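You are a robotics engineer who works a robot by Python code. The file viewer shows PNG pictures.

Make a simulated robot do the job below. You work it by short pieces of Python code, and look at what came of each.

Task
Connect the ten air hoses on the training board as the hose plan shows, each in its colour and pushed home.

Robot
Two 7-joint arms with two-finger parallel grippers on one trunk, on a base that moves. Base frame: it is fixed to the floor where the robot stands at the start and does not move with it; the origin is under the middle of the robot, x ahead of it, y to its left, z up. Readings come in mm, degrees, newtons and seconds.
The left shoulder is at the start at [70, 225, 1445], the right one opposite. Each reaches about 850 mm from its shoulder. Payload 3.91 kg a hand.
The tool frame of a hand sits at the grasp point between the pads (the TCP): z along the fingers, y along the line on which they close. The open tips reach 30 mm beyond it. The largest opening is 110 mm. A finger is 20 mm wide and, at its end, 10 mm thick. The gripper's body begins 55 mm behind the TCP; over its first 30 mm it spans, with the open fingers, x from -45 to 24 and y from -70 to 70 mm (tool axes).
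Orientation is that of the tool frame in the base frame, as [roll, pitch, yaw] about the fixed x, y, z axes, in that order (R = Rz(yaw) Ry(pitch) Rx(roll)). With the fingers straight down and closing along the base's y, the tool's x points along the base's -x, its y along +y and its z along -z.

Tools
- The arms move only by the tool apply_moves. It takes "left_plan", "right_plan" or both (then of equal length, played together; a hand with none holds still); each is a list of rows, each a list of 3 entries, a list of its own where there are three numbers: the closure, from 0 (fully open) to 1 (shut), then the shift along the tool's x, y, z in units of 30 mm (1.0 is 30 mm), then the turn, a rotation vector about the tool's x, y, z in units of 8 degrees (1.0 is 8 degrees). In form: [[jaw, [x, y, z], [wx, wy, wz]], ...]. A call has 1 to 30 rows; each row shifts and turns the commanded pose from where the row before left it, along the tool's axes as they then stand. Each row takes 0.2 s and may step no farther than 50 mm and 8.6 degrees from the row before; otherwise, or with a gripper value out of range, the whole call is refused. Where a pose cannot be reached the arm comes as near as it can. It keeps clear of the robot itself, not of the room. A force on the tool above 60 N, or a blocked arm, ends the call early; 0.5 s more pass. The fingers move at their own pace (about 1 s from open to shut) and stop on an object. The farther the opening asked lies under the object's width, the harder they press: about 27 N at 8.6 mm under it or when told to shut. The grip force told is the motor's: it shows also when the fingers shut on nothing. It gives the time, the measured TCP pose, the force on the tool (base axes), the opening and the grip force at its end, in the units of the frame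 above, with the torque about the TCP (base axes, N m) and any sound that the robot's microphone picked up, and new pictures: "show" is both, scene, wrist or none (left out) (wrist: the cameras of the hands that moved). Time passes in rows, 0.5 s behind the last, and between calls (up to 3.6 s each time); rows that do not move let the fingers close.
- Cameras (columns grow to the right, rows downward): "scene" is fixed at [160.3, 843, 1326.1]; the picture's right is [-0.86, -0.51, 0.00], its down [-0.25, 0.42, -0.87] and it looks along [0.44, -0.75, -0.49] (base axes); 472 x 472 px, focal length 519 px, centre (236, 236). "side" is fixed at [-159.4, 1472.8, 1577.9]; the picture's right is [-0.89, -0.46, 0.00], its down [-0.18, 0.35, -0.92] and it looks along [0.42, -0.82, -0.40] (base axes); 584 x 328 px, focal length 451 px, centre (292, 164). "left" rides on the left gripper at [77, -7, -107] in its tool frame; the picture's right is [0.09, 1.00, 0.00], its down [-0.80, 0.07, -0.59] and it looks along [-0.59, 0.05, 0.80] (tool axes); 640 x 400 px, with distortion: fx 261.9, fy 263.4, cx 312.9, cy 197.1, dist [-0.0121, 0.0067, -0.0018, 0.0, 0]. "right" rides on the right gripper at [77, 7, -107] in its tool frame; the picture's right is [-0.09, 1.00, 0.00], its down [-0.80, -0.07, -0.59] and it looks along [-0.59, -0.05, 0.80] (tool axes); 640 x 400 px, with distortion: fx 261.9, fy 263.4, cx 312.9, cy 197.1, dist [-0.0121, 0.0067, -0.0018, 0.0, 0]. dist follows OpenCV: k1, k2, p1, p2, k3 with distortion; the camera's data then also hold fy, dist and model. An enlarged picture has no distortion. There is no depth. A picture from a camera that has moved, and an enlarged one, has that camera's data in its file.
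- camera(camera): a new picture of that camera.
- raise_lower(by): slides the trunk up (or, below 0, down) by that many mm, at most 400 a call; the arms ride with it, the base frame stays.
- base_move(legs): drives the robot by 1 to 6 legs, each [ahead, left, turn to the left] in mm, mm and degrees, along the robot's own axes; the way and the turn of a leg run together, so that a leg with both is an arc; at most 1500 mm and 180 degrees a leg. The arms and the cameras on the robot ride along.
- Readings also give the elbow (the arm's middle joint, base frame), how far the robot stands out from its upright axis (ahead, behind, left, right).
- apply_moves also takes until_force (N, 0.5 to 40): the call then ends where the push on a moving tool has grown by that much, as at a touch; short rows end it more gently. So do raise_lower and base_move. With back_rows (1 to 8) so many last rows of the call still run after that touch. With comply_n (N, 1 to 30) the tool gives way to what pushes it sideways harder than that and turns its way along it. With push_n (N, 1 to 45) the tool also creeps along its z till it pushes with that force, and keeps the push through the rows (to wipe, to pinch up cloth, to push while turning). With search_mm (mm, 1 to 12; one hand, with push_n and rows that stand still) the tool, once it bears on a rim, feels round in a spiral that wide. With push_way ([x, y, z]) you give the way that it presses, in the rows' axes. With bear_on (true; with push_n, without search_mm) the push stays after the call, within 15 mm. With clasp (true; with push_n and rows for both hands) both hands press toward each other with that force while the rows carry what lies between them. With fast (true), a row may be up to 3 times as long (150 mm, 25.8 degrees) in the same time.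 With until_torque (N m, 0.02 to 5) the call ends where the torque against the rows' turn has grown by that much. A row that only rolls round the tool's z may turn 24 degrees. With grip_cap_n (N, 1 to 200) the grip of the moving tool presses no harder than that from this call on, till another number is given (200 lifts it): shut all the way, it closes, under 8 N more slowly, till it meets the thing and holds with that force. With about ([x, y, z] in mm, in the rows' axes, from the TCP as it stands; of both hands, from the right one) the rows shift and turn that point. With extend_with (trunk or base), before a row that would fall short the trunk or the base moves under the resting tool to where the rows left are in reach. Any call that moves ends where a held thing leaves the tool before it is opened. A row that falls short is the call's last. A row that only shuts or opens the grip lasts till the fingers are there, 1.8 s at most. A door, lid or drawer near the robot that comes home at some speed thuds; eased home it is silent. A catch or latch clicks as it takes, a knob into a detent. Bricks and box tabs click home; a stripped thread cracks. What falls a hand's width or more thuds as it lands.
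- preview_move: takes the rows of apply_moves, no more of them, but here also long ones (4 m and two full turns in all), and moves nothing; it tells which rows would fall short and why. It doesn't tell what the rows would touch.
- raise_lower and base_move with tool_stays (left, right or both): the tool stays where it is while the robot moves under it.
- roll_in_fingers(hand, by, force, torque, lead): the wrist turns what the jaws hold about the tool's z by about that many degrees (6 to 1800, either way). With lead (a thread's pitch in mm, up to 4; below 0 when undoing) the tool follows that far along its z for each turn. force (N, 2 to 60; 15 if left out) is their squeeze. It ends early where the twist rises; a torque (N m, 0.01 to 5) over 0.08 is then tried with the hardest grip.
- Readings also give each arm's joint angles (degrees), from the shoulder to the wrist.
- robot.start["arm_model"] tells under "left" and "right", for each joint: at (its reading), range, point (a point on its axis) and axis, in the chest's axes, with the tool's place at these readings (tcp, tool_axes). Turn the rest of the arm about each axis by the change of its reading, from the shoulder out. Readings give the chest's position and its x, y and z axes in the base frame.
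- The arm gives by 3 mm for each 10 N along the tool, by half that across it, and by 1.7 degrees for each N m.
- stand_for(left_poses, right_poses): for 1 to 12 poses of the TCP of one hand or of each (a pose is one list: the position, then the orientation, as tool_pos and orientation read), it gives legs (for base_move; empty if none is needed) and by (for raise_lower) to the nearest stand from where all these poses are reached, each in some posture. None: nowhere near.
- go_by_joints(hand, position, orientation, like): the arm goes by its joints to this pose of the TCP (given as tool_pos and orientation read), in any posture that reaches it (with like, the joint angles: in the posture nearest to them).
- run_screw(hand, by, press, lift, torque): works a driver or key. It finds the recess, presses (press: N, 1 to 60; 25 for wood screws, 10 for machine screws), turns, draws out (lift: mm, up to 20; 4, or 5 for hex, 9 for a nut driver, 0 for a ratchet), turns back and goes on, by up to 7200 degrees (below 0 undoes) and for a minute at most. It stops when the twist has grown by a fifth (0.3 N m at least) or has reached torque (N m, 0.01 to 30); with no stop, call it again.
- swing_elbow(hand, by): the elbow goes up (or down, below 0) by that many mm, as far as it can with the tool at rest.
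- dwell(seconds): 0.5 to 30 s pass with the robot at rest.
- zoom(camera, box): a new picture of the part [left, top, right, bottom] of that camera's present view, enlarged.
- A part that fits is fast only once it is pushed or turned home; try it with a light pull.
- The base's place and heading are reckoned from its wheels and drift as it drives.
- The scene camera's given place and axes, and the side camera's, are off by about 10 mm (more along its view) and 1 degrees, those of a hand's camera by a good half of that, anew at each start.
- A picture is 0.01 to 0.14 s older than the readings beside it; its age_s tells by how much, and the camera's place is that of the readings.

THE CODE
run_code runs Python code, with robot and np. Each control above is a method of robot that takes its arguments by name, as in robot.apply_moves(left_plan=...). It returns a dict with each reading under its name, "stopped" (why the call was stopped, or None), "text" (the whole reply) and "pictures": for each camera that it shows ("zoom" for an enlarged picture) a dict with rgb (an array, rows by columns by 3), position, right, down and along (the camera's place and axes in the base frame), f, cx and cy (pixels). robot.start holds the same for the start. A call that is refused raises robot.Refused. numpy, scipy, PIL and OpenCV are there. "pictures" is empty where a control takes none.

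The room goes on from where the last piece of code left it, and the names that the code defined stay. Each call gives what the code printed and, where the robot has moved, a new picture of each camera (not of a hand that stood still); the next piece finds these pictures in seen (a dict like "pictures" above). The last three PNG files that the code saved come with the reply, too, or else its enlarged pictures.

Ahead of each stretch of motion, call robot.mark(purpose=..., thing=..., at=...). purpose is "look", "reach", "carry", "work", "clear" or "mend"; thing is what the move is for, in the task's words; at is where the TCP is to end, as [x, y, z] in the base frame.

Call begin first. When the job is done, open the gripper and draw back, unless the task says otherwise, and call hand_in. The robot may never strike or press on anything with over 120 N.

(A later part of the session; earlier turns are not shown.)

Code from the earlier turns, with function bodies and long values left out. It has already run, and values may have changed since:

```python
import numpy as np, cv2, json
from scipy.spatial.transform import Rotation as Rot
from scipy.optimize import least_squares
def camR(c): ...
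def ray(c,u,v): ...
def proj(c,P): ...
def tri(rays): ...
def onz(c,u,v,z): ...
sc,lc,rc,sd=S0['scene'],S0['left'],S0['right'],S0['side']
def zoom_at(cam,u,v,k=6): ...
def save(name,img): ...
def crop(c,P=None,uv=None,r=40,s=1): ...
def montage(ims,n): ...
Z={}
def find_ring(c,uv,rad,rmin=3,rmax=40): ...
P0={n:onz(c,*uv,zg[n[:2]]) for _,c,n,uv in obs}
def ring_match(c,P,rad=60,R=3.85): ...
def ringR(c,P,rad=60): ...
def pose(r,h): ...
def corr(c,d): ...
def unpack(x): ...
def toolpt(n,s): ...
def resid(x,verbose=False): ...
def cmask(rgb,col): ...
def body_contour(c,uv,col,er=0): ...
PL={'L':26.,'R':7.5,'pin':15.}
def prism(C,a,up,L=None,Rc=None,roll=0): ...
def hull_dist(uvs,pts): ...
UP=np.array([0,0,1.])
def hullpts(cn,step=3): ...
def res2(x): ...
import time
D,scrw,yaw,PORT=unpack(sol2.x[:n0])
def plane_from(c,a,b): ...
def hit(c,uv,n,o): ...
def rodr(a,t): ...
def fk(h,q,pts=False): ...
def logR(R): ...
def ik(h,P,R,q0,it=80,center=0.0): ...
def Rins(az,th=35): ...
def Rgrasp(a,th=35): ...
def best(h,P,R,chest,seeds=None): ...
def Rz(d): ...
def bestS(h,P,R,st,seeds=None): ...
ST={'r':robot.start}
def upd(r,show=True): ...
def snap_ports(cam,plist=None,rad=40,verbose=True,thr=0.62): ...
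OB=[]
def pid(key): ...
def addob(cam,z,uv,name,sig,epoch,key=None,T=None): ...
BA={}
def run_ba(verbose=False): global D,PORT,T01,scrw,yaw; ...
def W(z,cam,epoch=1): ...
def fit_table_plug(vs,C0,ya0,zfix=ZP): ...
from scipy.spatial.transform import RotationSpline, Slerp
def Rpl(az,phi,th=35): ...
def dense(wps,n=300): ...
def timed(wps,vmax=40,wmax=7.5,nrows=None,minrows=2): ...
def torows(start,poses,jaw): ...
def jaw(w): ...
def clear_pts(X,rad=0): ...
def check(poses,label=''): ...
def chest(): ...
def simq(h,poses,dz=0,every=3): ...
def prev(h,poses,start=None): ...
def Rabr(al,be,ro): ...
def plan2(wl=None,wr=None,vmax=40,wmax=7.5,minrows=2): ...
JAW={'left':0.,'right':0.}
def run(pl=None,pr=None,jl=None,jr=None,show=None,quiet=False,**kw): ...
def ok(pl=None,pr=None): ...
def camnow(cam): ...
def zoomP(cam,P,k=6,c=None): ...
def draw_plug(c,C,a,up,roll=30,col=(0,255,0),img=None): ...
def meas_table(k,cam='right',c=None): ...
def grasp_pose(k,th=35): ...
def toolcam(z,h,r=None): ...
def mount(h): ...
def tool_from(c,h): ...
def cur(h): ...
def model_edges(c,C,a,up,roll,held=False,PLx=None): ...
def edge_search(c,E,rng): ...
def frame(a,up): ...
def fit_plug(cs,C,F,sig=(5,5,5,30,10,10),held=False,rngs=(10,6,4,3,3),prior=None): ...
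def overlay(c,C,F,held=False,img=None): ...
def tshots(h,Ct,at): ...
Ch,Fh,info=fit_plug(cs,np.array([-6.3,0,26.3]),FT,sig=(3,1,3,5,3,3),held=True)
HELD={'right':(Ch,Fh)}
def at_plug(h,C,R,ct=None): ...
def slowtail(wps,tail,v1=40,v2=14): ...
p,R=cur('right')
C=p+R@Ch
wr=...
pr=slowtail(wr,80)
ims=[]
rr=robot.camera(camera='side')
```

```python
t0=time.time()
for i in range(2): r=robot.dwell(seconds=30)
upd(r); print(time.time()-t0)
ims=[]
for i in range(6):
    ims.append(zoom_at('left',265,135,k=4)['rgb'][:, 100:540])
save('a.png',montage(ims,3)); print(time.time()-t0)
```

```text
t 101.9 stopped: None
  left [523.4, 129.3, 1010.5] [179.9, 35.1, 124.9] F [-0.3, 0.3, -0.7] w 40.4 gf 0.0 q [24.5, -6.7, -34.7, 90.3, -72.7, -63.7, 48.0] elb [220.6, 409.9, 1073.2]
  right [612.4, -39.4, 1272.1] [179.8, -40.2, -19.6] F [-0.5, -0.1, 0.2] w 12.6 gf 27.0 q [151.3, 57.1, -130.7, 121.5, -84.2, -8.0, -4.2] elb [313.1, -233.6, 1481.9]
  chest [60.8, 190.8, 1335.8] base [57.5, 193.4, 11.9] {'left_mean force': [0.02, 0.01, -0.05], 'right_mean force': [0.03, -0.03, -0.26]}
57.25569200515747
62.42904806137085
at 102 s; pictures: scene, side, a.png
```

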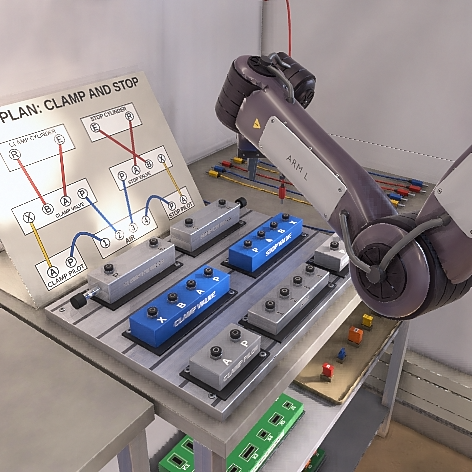

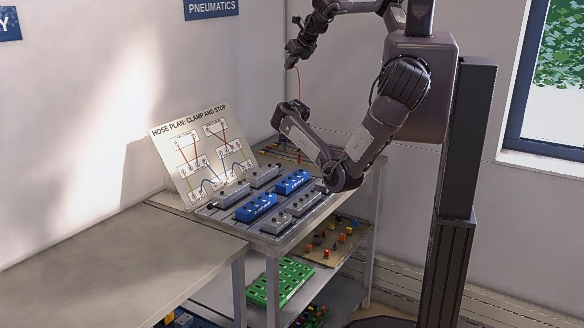

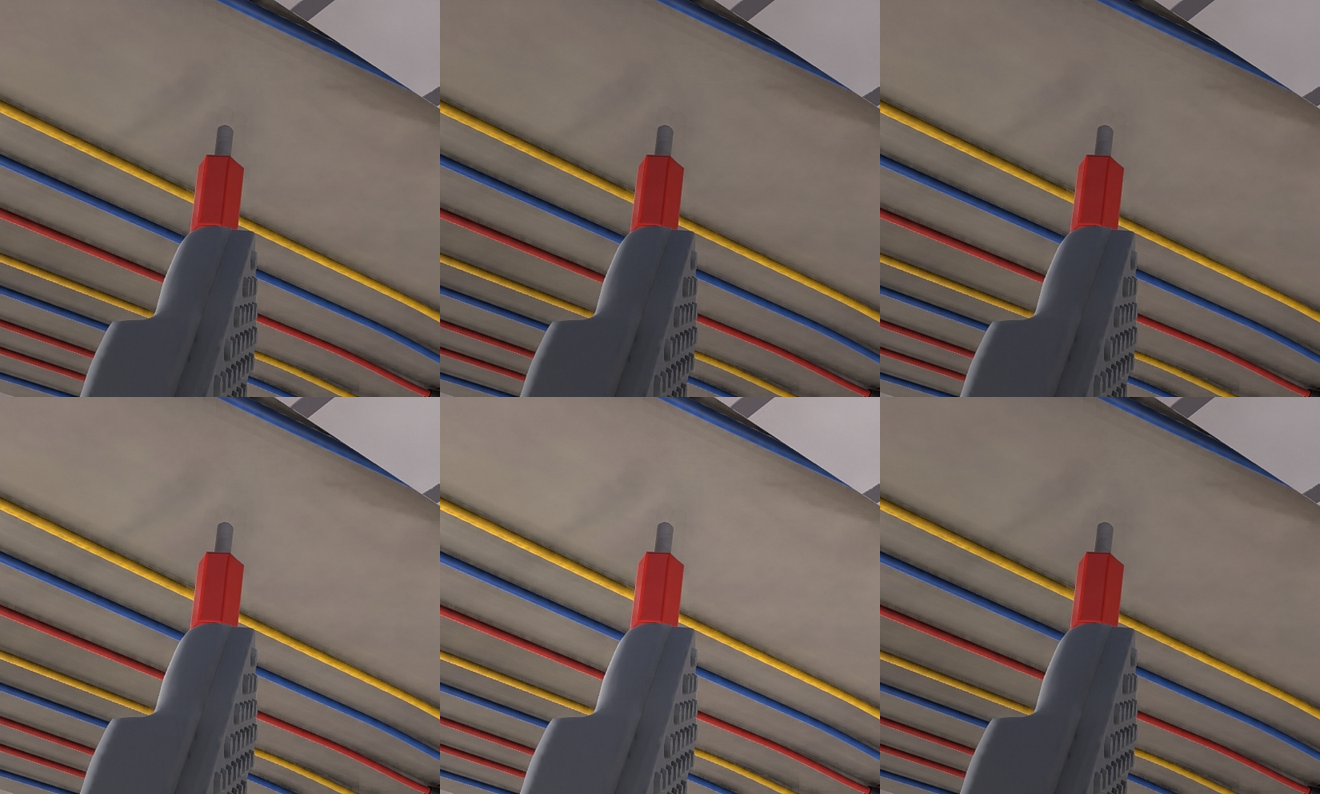

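```python
def blob(c,P,col):
    m=cmask(c['rgb'],col).astype(np.uint8); uv=proj(c,P); sc_=c['f']/((P-c['position'])@c['along'])
    k=max(3,int(6*sc_)|1); m=cv2.morphologyEx(m,cv2.MORPH_OPEN,cv2.getStructuringElement(cv2.MORPH_ELLIPSE,(k,k)))
    n,lab,st,cen=cv2.connectedComponentsWithStats(m)
    if n<2: return None
    i=1+np.argmin(np.linalg.norm(cen[1:]-uv,axis=1)); return cen[i]
cl=camnow('left'); cs_=W(sc,'scene'); cd_=W(sd,'side')
Pd,e=tri([ray(cl,258,133),ray(cs_,282,191)]); print(Pd,e)
zl=zoomP('left',Pd,c=cl); zs=zoomP('scene',Pd,c=cs_); zd=zoomP('side',Pd,c=cd_)
Pd,e=tri([ray(z,*blob(z,Pd,'red')) for z in(zl,zs)]); print(Pd,e)
def fit_hang(zs_,Pd,rolls=(0,15,30,45)):
    out=[]
    for ro in rolls:
        F=frame(-UP,Rz(ro)@[1,0,0]); C,F,info=fit_plug(zs_,Pd,F,sig=(5,5,5,20,6,6),rngs=(8,6,4,3,3)); out.append((info['inl'],C,F,info))
    out.sort(key=lambda t:-t[0]); _,C,F,info=out[0]
    print('hang',C,'axis',F[:,0],'edge az',np.degrees(np.arctan2(F[1,2],F[0,2]))%60,info,[o[0] for o in out]); return C,F
Cd,Fd=fit_hang([zl,zs],Pd)
def show(zs_,C,F,held=False,r=110,name='a.png'):
    save(name,montage([crop({**z,'rgb':overlay(z,C,F,held)},C+F[:,0]*3,r=r,s=2) for z in zs_],len(zs_)))
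show([zl,zs,zd],Cd,Fd)
```

```text
[546.24  13.52 912.01] [3.5, 3.5]
[563.93 -17.46 890.26] [0.1, 0.1]
hang [565.25 -20.29 890.65] axis [-0.   -0.02 -1.  ] edge az 38.655076365494644 {'n': 176, 'inl': 0.88, 'med': 0.23, 'sd': array([0.99, 1.85, 0.45, 1.04, 0.31, 0.9 ])} [0.88, 0.88, 0.83, 0.82]
at 102 s; pictures: a.png
```

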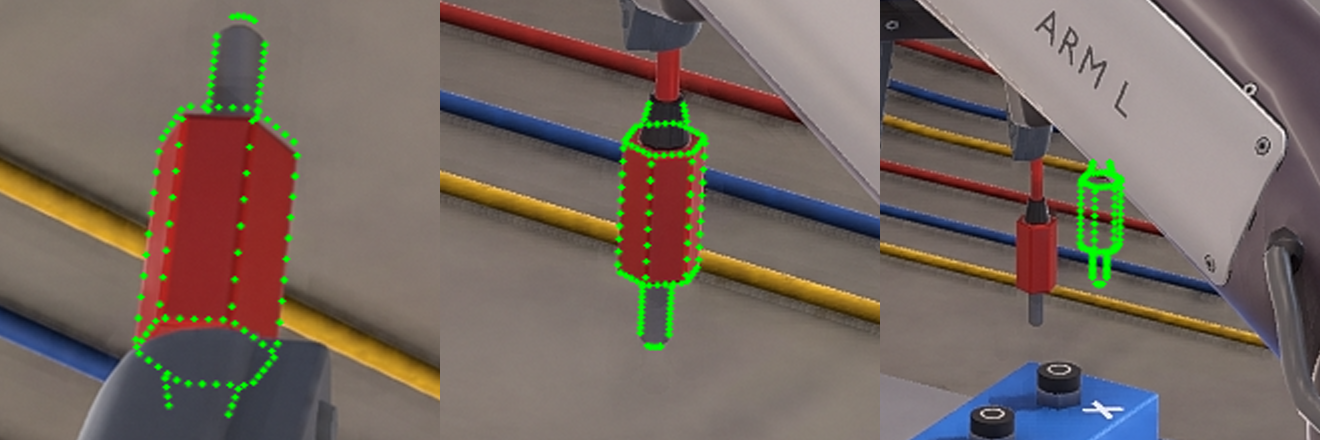

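```python
OB[:]=[o for o in OB if o['cam']!=1]; BA['x'][6:12]=0
for (cam,*rest),z in list(Z.items()):
    if cam!='side' or rest[0] not in P0: continue
    n=rest[0]; o,d=ray(z,*(proj(z,P0[n])+[-12,22])); uv,s=ringR(z,o+d*np.linalg.norm(P0[n]-o),rad=12)
    print(n,uv.round(1),round(s,2),end=' | ')
    if s>0.58: addob('side',z,uv,n,0.6,0)
print(); run_ba(True)
cl=camnow('left'); cs_=W(sc,'scene'); cd_=W(sd,'side')
zl=zoomP('left',Pd,c=cl); zs=zoomP('scene',Pd,c=cs_); zd=zoomP('side',Pd,c=cd_)
print(tri([ray(z,*blob(z,Pd,'red')) for z in(zl,zs,zd)]))
C1,F1,info=fit_plug([zl],Cd+[-3,6,4],Fd,sig=(15,15,15,20,2,2),rngs=(8,6,4,3,3)); print(C1,F1[:,0],info)
show([zl,zs,zd],C1,F1)
CA=np.array([-2,0,25.])
for az in(158.7,98.7):
    R=Rins(az); hh=Rz(az)@[1,0,0]
    wl=[cur('left'),(C1+hh*75+[0,0,35]-R@CA,R),(C1+hh*38-R@CA,R)]
    pl=timed(wl,vmax=30); check(pl); print(az,ok(pl=pl+[(C1-R@CA,R)]))
```

```text
CC_R [272.4 188.4] 0.65 | CC_E [272.  187.6] 0.59 | SC_E [271.  187.6] 0.57 | SC_R [270.5 187.1] 0.78 | CV_X [276.2 185.8] 0.81 | CV_B [275.9 185.4] 0.67 | CV_A [275.2 185.1] 0.81 | CV_P [275.  185.1] 0.86 | SV_P [273.8 184.9] 0.8 | SV_A [273.2 184.6] 0.68 | SV_B [272.4 184.7] 0.66 | SV_X [272.  184.2] 0.74 | CP_A [278.5 184.8] 0.7 | CP_P [278.  184.2] 0.86 | A1 [276.7 183. ] 0.84 | A2 [276.1 183. ] 0.84 | A3 [275.3 182.8] 0.76 | A4 [274.8 182.8] 0.78 | SP_P [274.1 183.5] 0.63 | SP_A [273.4 183.4] 0.64 | 
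BA rms 0.44 max 2.4 T01 [-1.83  0.89 -0.36] yaw 4.98
{'scene': array([ 1.95, -2.09, -7.39, -0.54, -0.42, -0.98]), 'side': array([-2.48, -1.52, -2.31,  0.21,  0.33, -0.51]), 'left': array([ 4.07,  3.92, -2.57,  0.37, -0.44,  0.08]), 'right': array([ 2.98, -4.42,  3.88,  0.09,  0.36,  1.06])} [ 22.53 -62.9   45.96  25.18]
[[-0.1   0.07  0.42  0.04  0.04 -0.03]
 [ 0.1  -0.08 -0.2  -0.01 -0.02  0.01]
 [ 0.56 -0.03  0.07 -0.04 -0.04  0.12]
 [ 0.05 -0.68 -0.1  -0.   -0.03 -0.06]
 [-1.1   1.03 -0.1   0.03  0.02 -0.  ]]
CC_E [644.8  287.92 906.17] CC_R [653.13 383.57 906.17] SC_R [628.84 104.6  906.21] SC_E [637.17 200.22 906.21] CV_P [525.98 306.27 900.5 ] CV_A [529.45 346.13 900.5 ] CV_B [532.92 386.   900.5 ] CV_X [536.39 425.86 900.5 ] SV_X [506.58  83.01 900.54] SV_B [510.05 122.89 900.54] SV_A [513.52 162.77 900.54] SV_P [516.99 202.65 900.54] CP_P [420.02 403.93 896.85] CP_A [423.49 443.77 896.85] SP_A [392.27  84.97 896.85] SP_P [395.74 124.82 896.85] A4 [402.91 207.58 892.82] A3 [406.21 245.45 892.82] A2 [409.51 283.32 892.82] A1 [412.81 321.2  892.82] 
(array([564.51, -19.93, 888.85]), [0.4, 0.1, 0.3])
[564.91 -19.62 892.13] [ 0.   -0.03 -1.  ] {'n': 87, 'inl': 0.89, 'med': 0.32, 'sd': array([1.9 , 2.74, 0.67, 1.15, 0.33, 0.85])}
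 9 rows; clearance {'table': (42, 8), 'board': (30, 8), 'blocks': (37, 6), 'plan': (176, 8), 'wallR': (352, 8), 'wallB': (352, 0)}
PREVIEW: left hand would fall short: row 8, 9, 10 (row 8: the arm would meet the robot's body; short by 18.0 mm and 0.0 degrees; no clear posture reaches the last pose from here; it does with the base -71.0 mm ahead and -71.0 to the left; it does with the tool turned by [-11.0, 4.0, -9.0] degrees about the base axes; with extend_with the robot looks for a place from which the rows are in reach)
158.7 False
 8 rows; clearance {'table': (42, 7), 'board': (26, 7), 'blocks': (19, 5), 'plan': (139, 7), 'wallR': (421, 7), 'wallB': (292, 7)}
PREVIEW: left hand would fall short: row 9 (row 9: the arm would meet the robot's body; short by 19.0 mm and 0.0 degrees; the last pose is in reach with the trunk moved by -50.0 mm; with extend_with the robot looks for a place from which the rows are in reach)
98.7 False
at 102 s; pictures: scene, side, a.png
```

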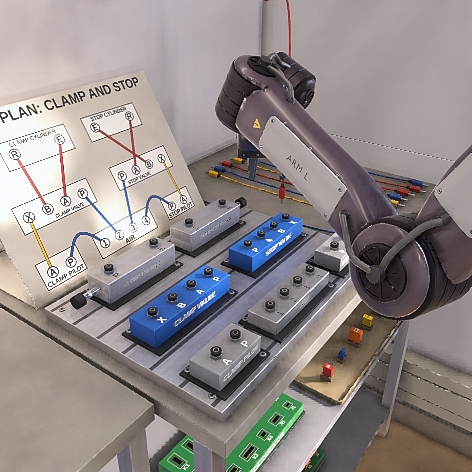

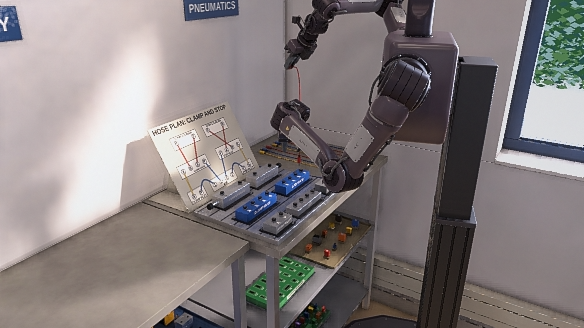

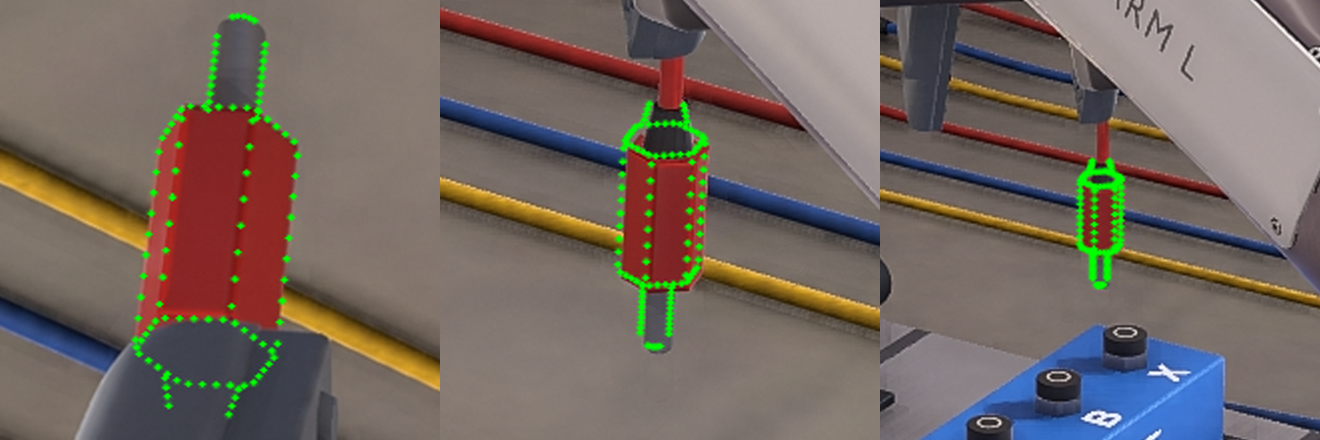

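```python
L0=cur('left')
def okq(h,poses,start):
    t=robot.preview_move(**{h+'_plan':torows(start,poses,.5)})['text']; return 'fall short' not in t,t
t0=time.time()
for z in(891,960):
  for (x,y) in((565,-20),(620,-20),(565,20),(600,40),(565,70),(620,80)):
    s=''
    for az in(100,115,130,145,160):
        R=Rins(az); pl=timed([L0,(np.array([x,y,z])-R@CA,R)],vmax=50,wmax=12); o,t=okq('left',pl,L0); s+=' %d:%s'%(az,'ok' if o else ('body' if 'body' in t else 'far'))
    print((x,y,z),s)
print(time.time()-t0)
```

```text
(565, -20, 891)  100:body 115:body 130:body 145:body 160:body
(620, -20, 891)  100:body 115:body 130:body 145:body 160:body
(565, 20, 891)  100:ok 115:ok 130:ok 145:ok 160:ok
(600, 40, 891)  100:ok 115:ok 130:ok 145:ok 160:ok
(565, 70, 891)  100:ok 115:ok 130:ok 145:ok 160:ok
(620, 80, 891)  100:ok 115:ok 130:ok 145:ok 160:ok
(565, -20, 960)  100:ok 115:ok 130:ok 145:body 160:body
(620, -20, 960)  100:body 115:body 130:body 145:body 160:body
(565, 20, 960)  100:ok 115:ok 130:ok 145:ok 160:ok
(600, 40, 960)  100:ok 115:ok 130:ok 145:ok 160:ok
(565, 70, 960)  100:ok 115:ok 130:ok 145:ok 160:ok
(620, 80, 960)  100:ok 115:ok 130:ok 145:ok 160:ok
20.71220374107361
at 102 s; pictures: scene, side
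```

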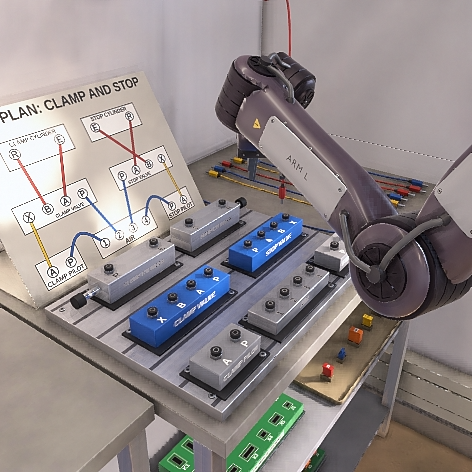

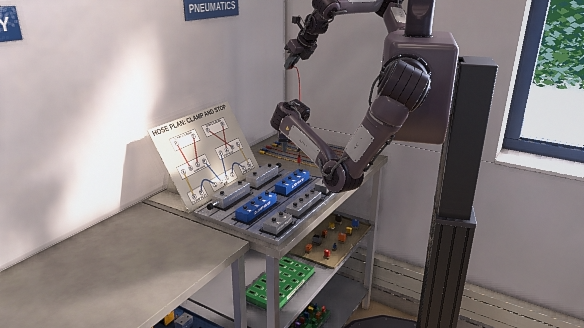

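```python
def shaped(wps,boxes=(6,6)):
    v=np.ones(1)
    for b in boxes: v=np.convolve(v,np.ones(b))
    Pd,Rd=dense(wps); s=np.linspace(0,1,len(Pd)); u=np.minimum(np.cumsum(v)/v.sum(),1)
    return list(zip(np.c_[[np.interp(u,s,Pd[:,k]) for k in range(3)]].T,Slerp(s,Rd)(u).as_matrix()))
R0=cur('right')
Hn=np.array([580,35,935.]); azh=-35
top=at_plug('right',Hn+Rz(azh)@[65,0,0]+[0,0,359],Rpl(azh,15))
pr=shaped([R0,top]); print(okq('right',pr,R0))
for az in(225,245,265):
    end=at_plug('right',PORT['CC_E']+[0,0,60],Rins(az))
    for mid in([at_plug('right',[640,130,1150],Rpl(290,55))],[]):
        p2=timed([top]+mid+[end],vmax=50,wmax=10); print(az,len(p2),okq('right',pr[1::3]+[top]+p2,R0))
R=Rins(145); hh=Rz(145)@[1,0,0]
pl=timed([L0,(Hn+hh*45-R@CA,R)],nrows=11); print(okq('left',pl+[(Hn-R@CA,R)],L0))
```

```text
(True, 'every row is in reach')
225 15 (False, 'right hand would fall short: row 19, 20 (row 19: the arm would meet the other arm; short by 13.0 mm and 4.0 degrees; the last pose is in reach with the trunk moved by -50.0 mm; with extend_with the robot looks for a place from which the rows are in reach)')
225 14 (False, 'right hand would fall short: row 18, 19 (row 18: the arm would meet the other arm; short by 20.0 mm and 5.0 degrees; the last pose is in reach with the trunk moved by -50.0 mm; with extend_with the robot looks for a place from which the rows are in reach)')
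245 13 (True, 'every row is in reach')
245 13 (True, 'every row is in reach')
265 13 (True, 'every row is in reach')
265 12 (True, 'every row is in reach')
(True, 'every row is in reach')
at 102 s; pictures: scene, side
```

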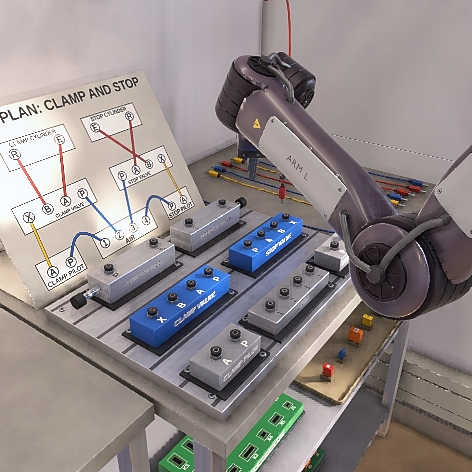

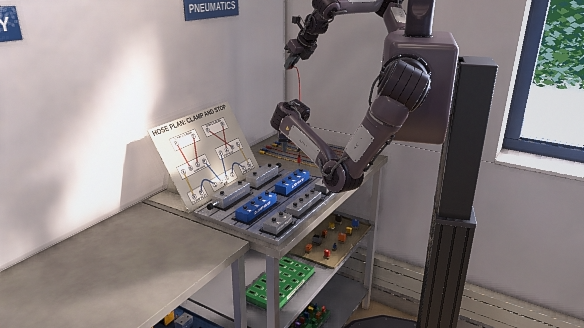

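```python
if ok(pl,pr):
    robot.mark(purpose='reach',thing='red air hose, second plug',at=list(Hn-R@CA))
    run(pl,pr,show='both')
def track(h,P,col,n=5):
    c=camnow(h); out=[]
    for i in range(n):
        z=zoomP(h,P,k=3,c=c); b=blob(z,P,col); out.append(b)
    s=z['f']/((P-z['position'])@z['along']); o=np.array(out); print('track (mm)',((o-o.mean(0))/s).round(1).tolist()); return z,o.mean(0),np.abs((o-o.mean(0))/s).max()
z,b,amp=track('left',Hn,'red'); save('a.png',z['rgb'])
```

```text
t 104.7 stopped: None
  left [531.6, 68.7, 955.5] [-179.9, 34.8, 145.2] F [-0.1, 0.9, 0.7] w 40.4 gf 0.1 q [28.8, -4.1, -60.6, 83.4, -28.9, -63.7, 48.7] elb [235.9, 420.2, 1079.1]
  right [622.1, 6.5, 1316.6] [-179.9, -39.7, -35.1] F [0.7, -0.5, -0.6] w 12.6 gf 27.1 q [154.4, 32.5, -135.1, 109.8, -84.0, 8.4, 14.1] elb [324.5, -132.6, 1563.2]
  chest [60.7, 191.3, 1336.1] base [57.5, 193.4, 11.9] {"left joints allow a turn about the tool's z of": [250.0, -20.0], "right joints allow a turn about the tool's z of": [150.0, -190.0]}
track (mm) [[0.0, -0.0], [0.0, 0.0], [-0.0, -0.0], [-0.0, -0.0], [0.0, 0.0]]
at 105 s; pictures: scene, right, left, side, a.png
```

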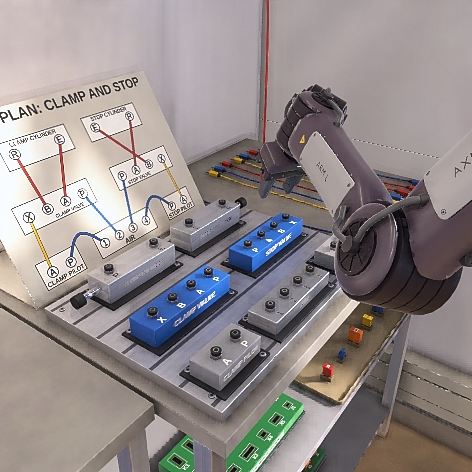

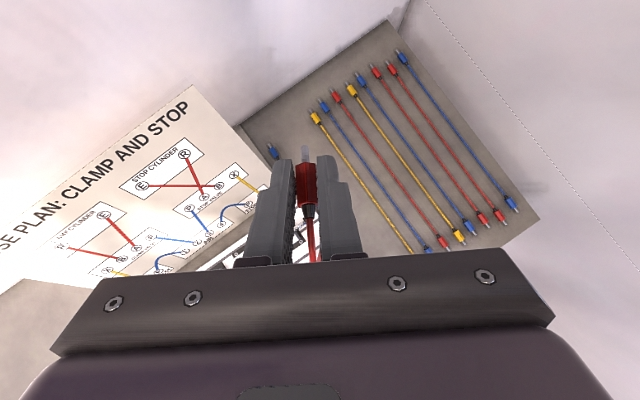

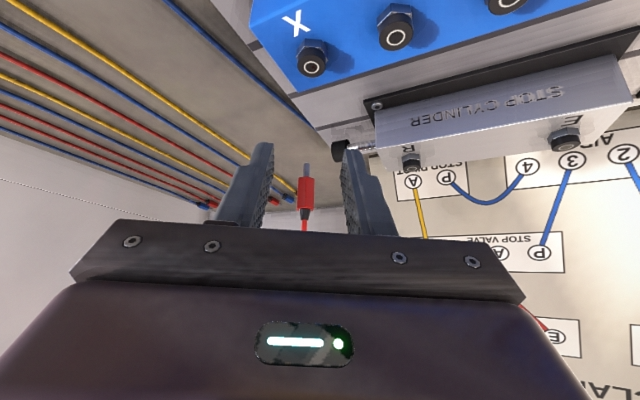

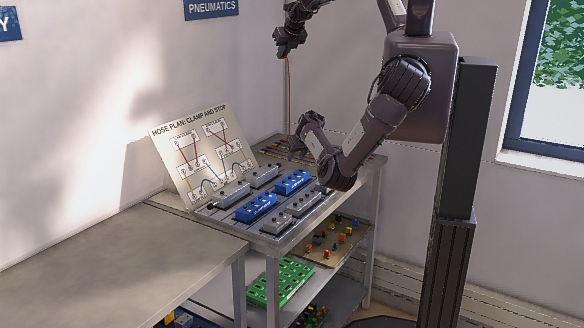

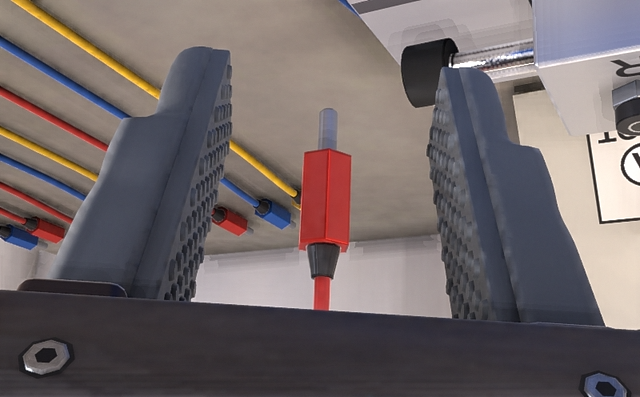

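```python
def meas_hang(Hn,col,az,h='left'):
    zl=zoomP(h,Hn,k=6); b=blob(zl,Hn,col); o,d=ray(zl,*b); P=o+d*((Hn-o)@d)
    best=None
    for dd in(-12,-6,0,6,12):
        C,F,info=fit_plug([zl],P+d*dd,frame(-UP,Rz(az)@[1,0,0]),sig=(15,15,15,20,1.0,1.5),rngs=(8,6,4,3,3))
        if best is None or info['inl']-info['med']/5>best[2]['inl']-best[2]['med']/5: best=(C,F,info)
    C,F,info=best; print('hang',C,F[:,0],'edge az %.1f'%np.degrees(np.arctan2(F[1,2],F[0,2])),info); return zl,C,F
zl,C1,F1=meas_hang(Hn,'red',145)
zs=zoomP('scene',C1,c=W(sc,'scene')); zd=zoomP('side',C1,c=W(sd,'side')); show([zl,zs,zd],C1,F1,r=130)
print(tri([ray(z,*blob(z,C1,'red')) for z in(zl,zs)]))
```

```text
hang [580.9   35.95 935.96] [-0.   -0.03 -1.  ] edge az 143.0 {'n': 106, 'inl': 0.85, 'med': 0.26, 'sd': array([0.32, 0.06, 0.78, 0.64, 0.56, 0.14])}
(array([616.17,   9.02, 946.17]), [26.2, 26.2])
at 105 s; pictures: a.png
```

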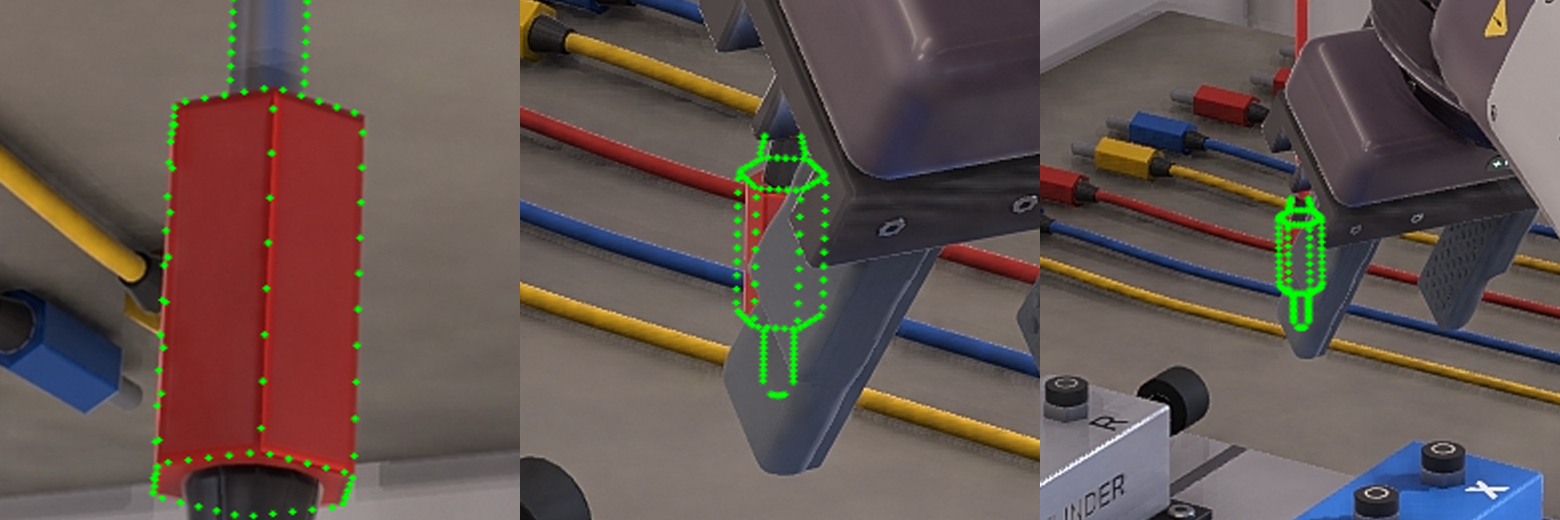

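```python
def air_grasp(C1,F1,thing,h='left',th=35,ca=None):
    ca=CA if ca is None else ca
    az=np.degrees(np.arctan2(F1[1,2],F1[0,2])); R=Rins(az,th); st=cur(h)
    pl=timed([st,(C1-R@ca,R)],vmax=18); pl=pl+[pl[-1]]
    js=list(np.linspace(JAW[h],jaw(24),len(pl)-1))+[1.0]
    kw={'pl':pl} if h=='left' else {'pr':pl}
    if not ok(**kw): return
    robot.mark(purpose='reach',thing=thing,at=list(pl[-1][0]))
    kw['jl' if h=='left' else 'jr']=js
    run(**kw); p,R=cur(h)
    Cp,Fp=R.T@(C1-p),R.T@F1; print('expected in tool',Cp,Fp[:,0])
    a=Fp[:,0]*[1,0,1]; a/=np.linalg.norm(a); F=frame(a,np.array([a[2],0,-a[0]]))
    return inhand(h,Cp*[1,0,1],F,sig=(1.5,1,1.5,5,1.5,3))
def inhand(h,C,F,sig=(3,1,3,5,3,3),name='a.png'):
    cs=tshots(h,C,F[:,0]); Ch,Fh,info=fit_plug(cs,C,F,sig=sig,held=True)
    print(h,'in hand',Ch,'angle %.1f side %.1f'%(np.degrees(np.arctan2(Fh[0,0],Fh[2,0])),np.degrees(np.arcsin(Fh[1,0]))),'tip',Ch+26*Fh[:,0],info)
    if name: save(name,overlay(cs[0],Ch,Fh,True))
    HELD[h]=(Ch,Fh); return Ch,Fh
air_grasp(C1,F1,'red air hose, second plug')
inhand('right',*HELD['right'],name='b.png')
```

```text
t 106.8 stopped: None
  left [568.3, 44.2, 954.3] [179.7, 35.0, 142.9] F [0.4, 0.8, -0.5] w 12.8 gf 26.8 q [34.7, -10.8, -59.9, 70.6, -29.8, -58.4, 47.0] elb [264.4, 393.6, 1102.2]
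  right [622.1, 6.5, 1316.7] [-179.9, -39.7, -35.1] F [-0.4, 0.6, -0.4] w 12.6 gf 26.8 q [154.4, 32.4, -135.0, 109.8, -84.0, 8.4, 14.2] elb [322.6, -134.8, 1565.3]
  chest [60.7, 192.2, 1335.6] base [57.5, 193.4, 11.9] {"left joints allow a turn about the tool's z of": [210.0, 0.0]}
expected in tool [-2.53  1.42 23.49] [ 0.56 -0.03  0.83]
left in hand [-2.05 -0.06 24.22] angle 33.8 side 0.6 tip [12.42  0.19 45.82] {'n': 70, 'inl': 0.89, 'med': 0.21, 'sd': array([0.33, 0.04, 0.63, 0.91, 0.52, 0.14])}
right in hand [-6.81 -0.   26.21] angle 34.7 side -0.2 tip [ 8.   -0.11 47.57] {'n': 85, 'inl': 0.8, 'med': 0.42, 'sd': array([0.31, 0.06, 0.7 , 0.72, 0.64, 0.16])}
at 107 s; pictures: scene, left, side, a.png, b.png
```

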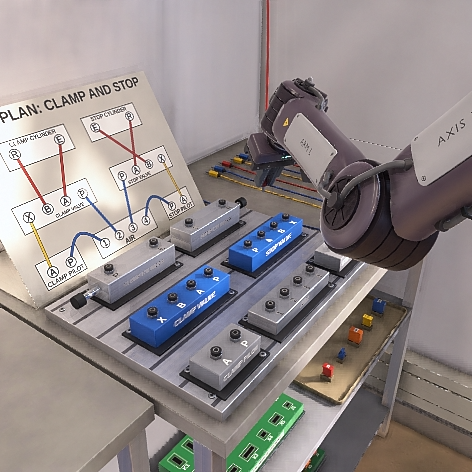

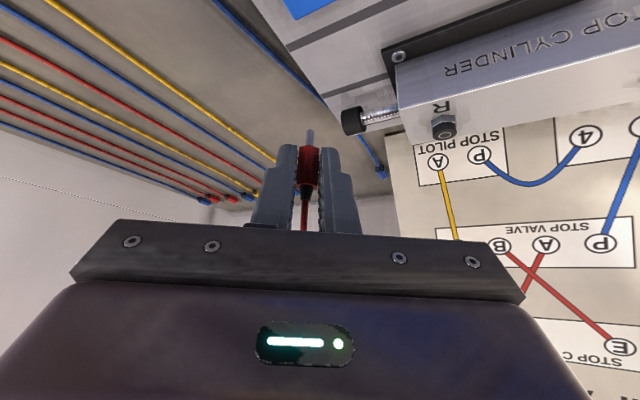

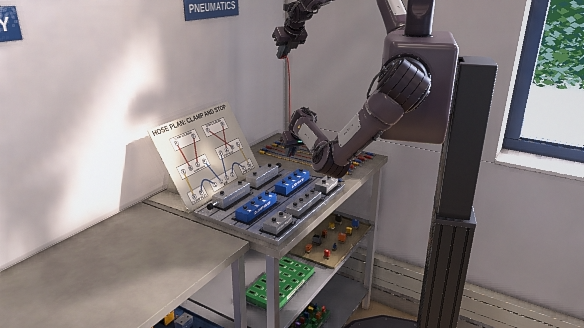

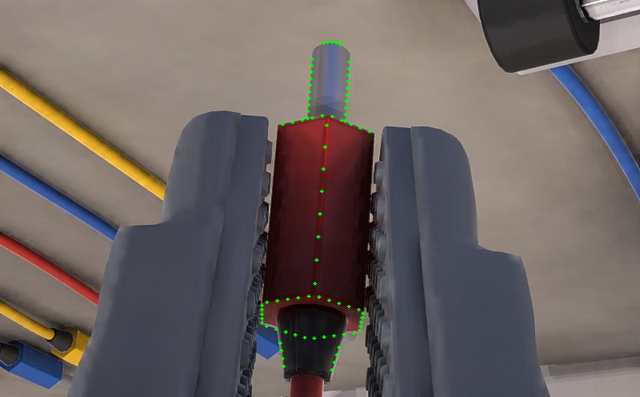

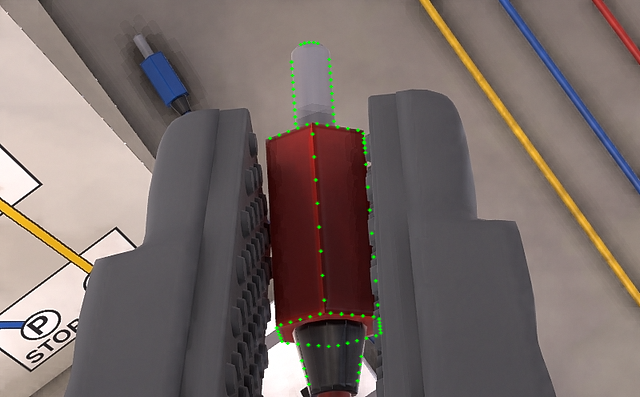

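```python
def ins_R(h,az):
    """tool orientation that stands the held plug upright with the hand leaning to azimuth az"""
    Fh=HELD[h][1]; a=Fh[:,0]; u=np.array([a[2],0,-a[0]]); Ft=frame(a,u)
    return frame(-UP,Rz(az)@[1,0,0])@Ft.T
def over(h,n,dz,az,off=(0,0,0)):
    """pose with the pin's tip dz above port n"""
    R=ins_R(h,az); Ch,Fh=HELD[h]; return (PORT[n]+[0,0,dz]+np.array(off)-R@(Ch+26*Fh[:,0]),R)
def span(pl,pr):
    n=len(pl or pr); pl=pl or [cur('left')]*n; pr=pr or [cur('right')]*n
    e=lambda h,p:p[0]+p[1]@(HELD[h][0]-20*HELD[h][1][:,0])
    print('span',[int(np.linalg.norm(e('left',a)-e('right',b))) for a,b in zip(pl,pr)])
L0,R0=cur('left'),cur('right')
wl=[L0,at_plug('left',[550,190,975],Rins(125)),over('left','CV_A',14,108)]
wr=[R0,at_plug('right',[635,130,1225],Rpl(290,55)),over('right','CC_E',190,250,off=(-5,-30,0))]
pl,pr=plan2(wl,wr,vmax=32); check(pl,'L'); check(pr,'R'); span(pl,pr)
if ok(pl,pr):
    robot.mark(purpose='carry',thing='red air hose to clamp valve A',at=list(pl[-1][0]))
    run(pl,pr,show='both')
```

```text
L 17 rows; clearance {'table': (88, 0), 'board': (72, 0), 'blocks': (40, 16), 'plan': (152, 0), 'wallR': (414, 0), 'wallB': (308, 0)}
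R 17 rows; clearance {'table': (270, 16), 'board': (254, 16), 'blocks': (216, 16), 'plan': (204, 16), 'wallR': (389, 0), 'wallB': (213, 8)}
span [339, 329, 316, 304, 293, 283, 274, 266, 259, 252, 247, 242, 238, 235, 232, 231, 230]
t 111.6 stopped: None
  left [527.3, 361.0, 962.1] [-179.1, 34.1, 108.3] F [0.2, 1.0, 1.1] w 12.7 gf 26.8 q [42.8, 36.0, -50.2, 89.4, -71.9, -10.9, 38.2] elb [221.6, 625.0, 1158.0]
  right [635.4, 238.4, 1138.8] [180.0, 35.0, -110.2] F [-0.1, 0.0, 0.9] w 12.6 gf 27.1 q [108.0, 41.9, -110.3, 99.3, -44.1, 10.7, 95.0] elb [430.2, -150.7, 1403.3]
  chest [62.1, 193.7, 1334.5] base [57.5, 193.4, 11.9] {"left joints allow a turn about the tool's z of": [250.0, -140.0], "right joints allow a turn about the tool's z of": [90.0, -280.0]}
at 112 s; pictures: scene, right, left, side
```

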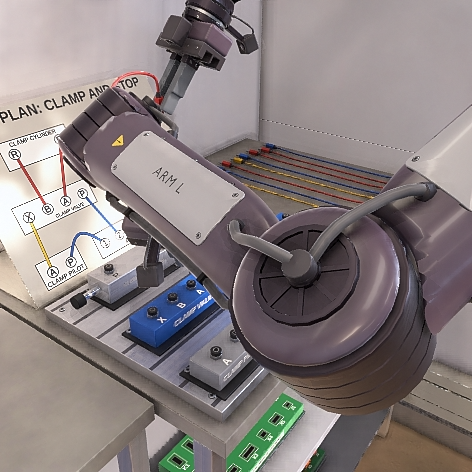

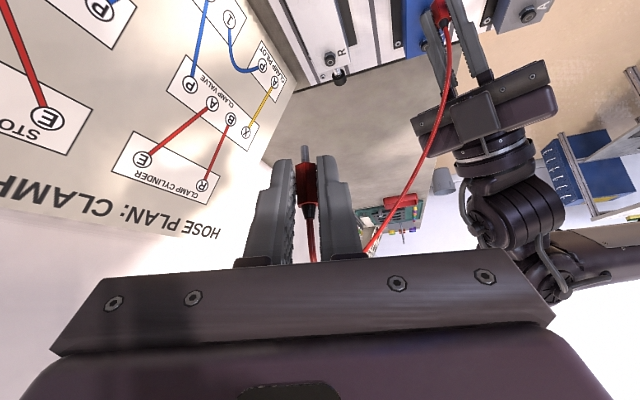

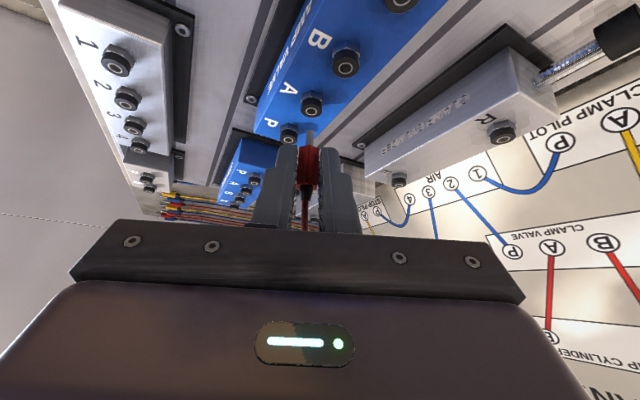

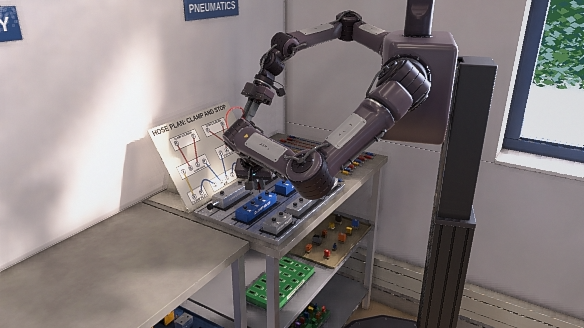

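```python
FILLED=set(); NLOC=[10]
def localize(h,plist=None,rad=35,add=True,verbose=True):
    o=snap_ports(h,[n for n in (plist or PORT) if n not in FILLED],rad=rad,verbose=verbose,thr=0.6)
    p,R=cur(h)
    def f(x,oo):
        r=[]
        Rd=Rot.from_rotvec(np.radians(x[3:])).as_matrix()
        for n,z,u,s in oo:
            c=toolcam(z,h); Pt=(Rd@R).T@(PORT[n]-p-x[:3]); sg=np.hypot(0.5,0.15*c['f']/np.linalg.norm(Pt-c['position']))
            r+=list((proj(c,Pt)-u)/sg)
        return np.r_[r,x[:3]/1.2,x[3:]/0.2]
    x=np.zeros(6)
    for it in range(2):
        s=least_squares(f,x,args=(o,),loss='soft_l1'); x=s.x; e=np.linalg.norm(s.fun[:-6].reshape(-1,2),axis=1)
        if it==0: o=[a for a,b in zip(o,e) if b<5]
    sd=np.sqrt(np.diag(np.linalg.inv(s.jac.T@s.jac)))
    print('loc',h,[a[0] for a in o],'corr',x,'res',e.round(1),'sd',sd[:3])
    if add and len(o)>=3:
        NLOC[0]+=1
        for n,z,u,sc_ in o: addob(h,z,u,n,0.6,1,(h,NLOC[0]))
    return p+x[:3],Rot.from_rotvec(np.radians(x[3:])).as_matrix()@R,o
def aim(h,n,loc,name='a.png'):
    p,R,o=loc; Ch,Fh=HELD[h]; Pt=R.T@(PORT[n]-p)
    for a in o:
        if a[0]==n:   # keep the port on its own line of sight
            oo,d=ray(toolcam(a[1],h),*a[2]); Pt=oo+d*((Pt-oo)@d)
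    tip=Ch+26*Fh[:,0]; d=R@(Pt-tip); print('tip->port (base)',d,'plug axis',R@Fh[:,0])
    return d,R@Fh[:,0]
inhand('left',*HELD['left'],sig=(1,1,1,3,1.5,2))
loc=localize('left'); d,ax=aim('left','CV_A',loc)
z=zoom_at('left',310,135,k=4); save('b.png',z['rgb'])
```

```text
left in hand [-2.11 -0.08 24.21] angle 33.5 side 0.5 tip [12.25  0.13 45.89] {'n': 74, 'inl': 0.84, 'med': 0.35, 'sd': array([0.32, 0.05, 0.58, 0.85, 0.5 , 0.15])}
left CC_E [2.3 2.6] 0.73 | left CC_R [2.9 5. ] 0.65 | left SC_R [1.7 0.7] 0.76 | left SC_E [34.7 -0.4] 0.13 | left CV_P [3.6 3.1] 0.88 | left CV_A [4.  4.4] 0.83 | left CV_B [4.7 6.5] 0.81 | left SV_X [ 1.8 -0.2] 0.68 | left SV_B [2.  0.2] 0.80 | left SV_A [2.5 0.7] 0.85 | left SV_P [2.7 1. ] 0.85 | left SP_A [ 2.9 -0.4] 0.74 | left SP_P [ 3.6 -0. ] 0.78 | left A4 [4.2 1.2] 0.81 | left A3 [4.8 1.5] 0.76 | left A2 [5.4 2.4] 0.74 | left A1 [6.7 3.4] 0.74 | 
loc left ['CC_E', 'CC_R', 'SC_R', 'CV_P', 'CV_A', 'CV_B', 'SV_X', 'SV_B', 'SV_A', 'SV_P', 'SP_A', 'SP_P', 'A4', 'A3', 'A2', 'A1'] corr [-0.6   0.26 -0.33 -0.09  0.07  0.01] res [0.1 0.3 0.3 0.1 0.2 0.3 0.6 0.4 0.1 0.1 0.2 0.4 0.4 0.1 0.  0.3] sd [0.1  0.08 0.09]
tip->port (base) [ -0.53   0.22 -14.56] plug axis [-0.   -0.01 -1.  ]
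at 112 s; pictures: a.png, b.png
```

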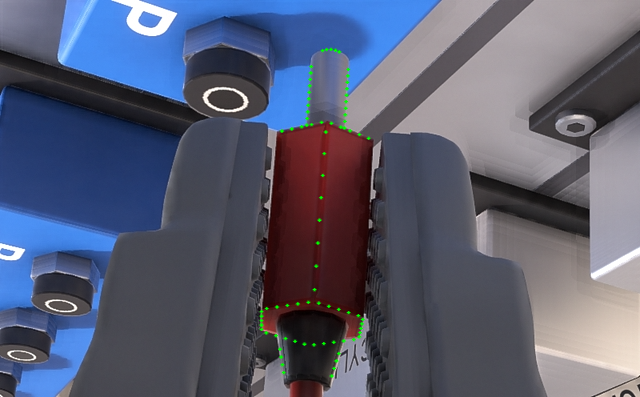

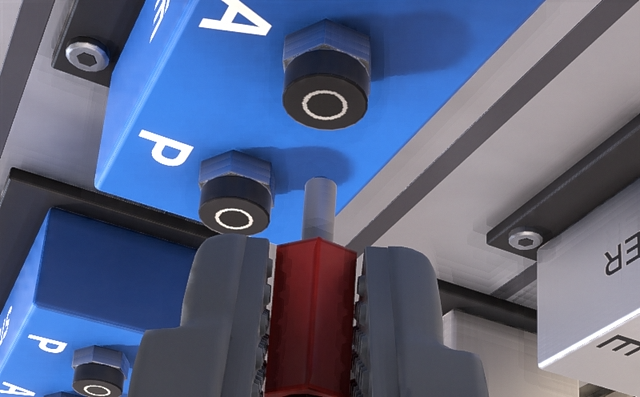

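```python
def rel(h,moves,j=None,**kw):
    """rows of plain shifts given in base axes (mm)"""
    p,R=cur(h); j=JAW[h] if j is None else j; js=np.broadcast_to(j,(len(moves),))
    rows=[[float(a),(R.T@np.array(m,float)/30).tolist(),[0,0,0]] for m,a in zip(moves,js)]; JAW[h]=rows[-1][0]
    if 'push_way' in kw: kw['push_way']=(R.T@np.array(kw['push_way'],float)).tolist()
    r=robot.apply_moves(**{h+'_plan':rows},**kw); ST['r']=r; p2,R2=cur(h)
    print('t',r['t'],'stop:',r['stopped'],'| moved',p2-p,'turn',np.degrees(Rot.from_matrix(R2@R.T).as_rotvec()),'F',r[h+'_force'],'T',r[h+'_ft_torque'],'w',r[h+'_gripper_width'],{k:v for k,v in r.items() if k not in robot.start and k!='pictures' and 'allow' not in k})
    return r
robot.mark(purpose='work',thing='red air hose into clamp valve A',at=list(over('left','CV_A',-14,108)[0]))
r=rel('left',[[d[0],d[1],-5],[0,0,-5],[0,0,-4],[0,0,-3],[0,0,-3],[0,0,-3],[0,0,-3],[0,0,-3]],until_force=6)
z=zoom_at('left',310,155,k=5); save('b.png',z['rgb'])
```

```text
t 113.7 stop: stopped in row 8 (left hand): the force on the tool changed by as much as was asked; the commanded pose now lies on the row's line, as far along as the tool got | moved [ -1.37   0.07 -24.07] turn [-0.27 -0.1  -0.03] F [1.1, -0.8, -0.8] T [-0.06, -0.03, 0.05] w 12.7 {'stopped in row 8 (left hand)': "the force on the tool changed by as much as was asked; the commanded pose now lies on the row's line, as far along as the tool got"}
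at 114 s; pictures: scene, left, side, b.png
```

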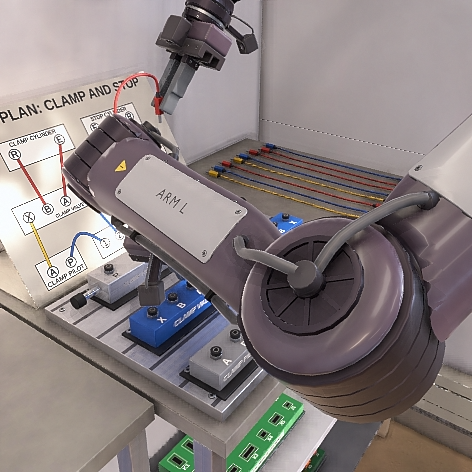

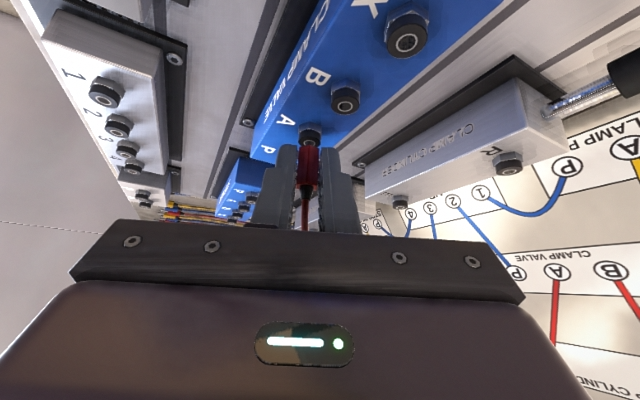

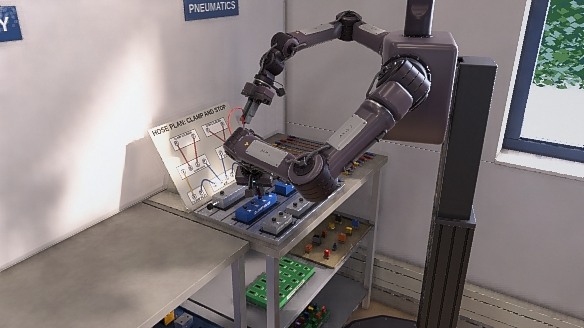

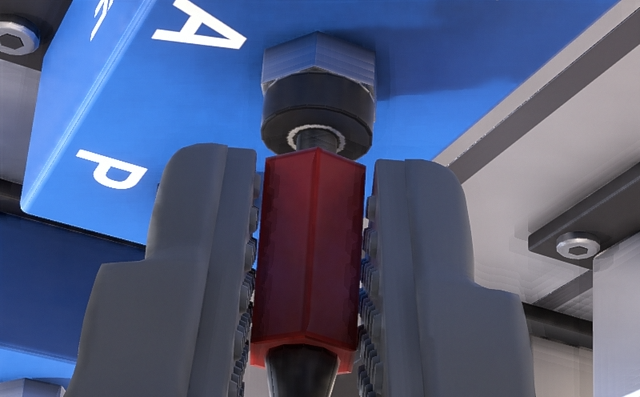

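```python
r=rel('left',[[0,0,0]]*5,push_n=20,push_way=[0,0,-1]); print(r['text'])
z=zoom_at('left',310,155,k=5); save('b.png',z['rgb'])
inhand('left',*HELD['left'],sig=(2,1,2,3,3,2))
loc=localize('left',['CV_B','CV_X','A1','A2','A3','CC_R','CC_E','SV_P'],add=False,verbose=False); d,ax=aim('left','CV_A',loc)
```

```text
t 114.9 stop: None | moved [ 1.47  0.48 -3.75] turn [-0.27 -0.39 -0.41] F [-4.0, -0.1, 17.7] T [-0.19, 0.05, -0.05] w 12.7 {'left_mean force': [-3.22, -0.23, 11.36], 'right_mean force': [0.1, 0.03, -0.22], 'heard': 'snap'}
t: 114.9
left_tool_pos: [525.8, 360.0, 932.5]
left_orientation: [-179.3, 34.7, 107.8]
left_force: [-4.0, -0.1, 17.7]
left_mean force: [-3.22, -0.23, 11.36]
left_ft_torque: [-0.19, 0.05, -0.05]
left_gripper_width: 12.7
left_gripper_force: 27.7
left_joint angles: [41.1, 35.0, -51.7, 85.2, -68.4, -10.4, 33.0]
left_elbow: [218.1, 619.6, 1150.4]
right_tool_pos: [633.4, 238.3, 1139.3]
right_orientation: [-179.9, 35.0, -110.2]
right_force: [0.0, -0.5, 0.4]
right_mean force: [0.1, 0.03, -0.22]
right_ft_torque: [0.02, 0.03, -0.01]
right_gripper_width: 12.6
right_gripper_force: 26.8
right_joint angles: [107.8, 41.6, -110.3, 98.8, -44.1, 10.8, 94.9]
right_elbow: [426.9, -149.9, 1401.2]
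left joints allow a turn about the tool's z of: [250.0, -150.0]
trunk travel left (down, up): [-830.0, 110.0]
robot x, y, heading: [57.4, 193.4, 11.9]
stands out: [616.0, 265.0, 465.0, 487.0]
chest position: [58.5, 192.2, 1334.6]
chest axes: [[0.9791, 0.2036, -0.0017], [-0.2036, 0.9791, 0.0001], [0.0017, 0.0002, 1.0]]
heard: snap
left in hand [-1.87 -0.24 23.91] angle 34.8 side -0.2 tip [12.98 -0.33 45.25] {'n': 56, 'inl': 0.71, 'med': 0.42, 'sd': array([0.35, 0.08, 0.69, 0.91, 0.6 , 0.34])}
loc left ['CV_B', 'CV_X', 'A1', 'A2', 'A3', 'CC_E'] corr [-1.37  0.54 -1.07  0.03  0.14 -0.06] res [0.2 0.2 0.7 0.  0.8 0.3] sd [0.11 0.12 0.13]
tip->port (base) [ 0.69 -1.   13.72] plug axis [-0.01 -0.   -1.  ]
at 115 s; pictures: scene, left, side, b.png, a.png
```

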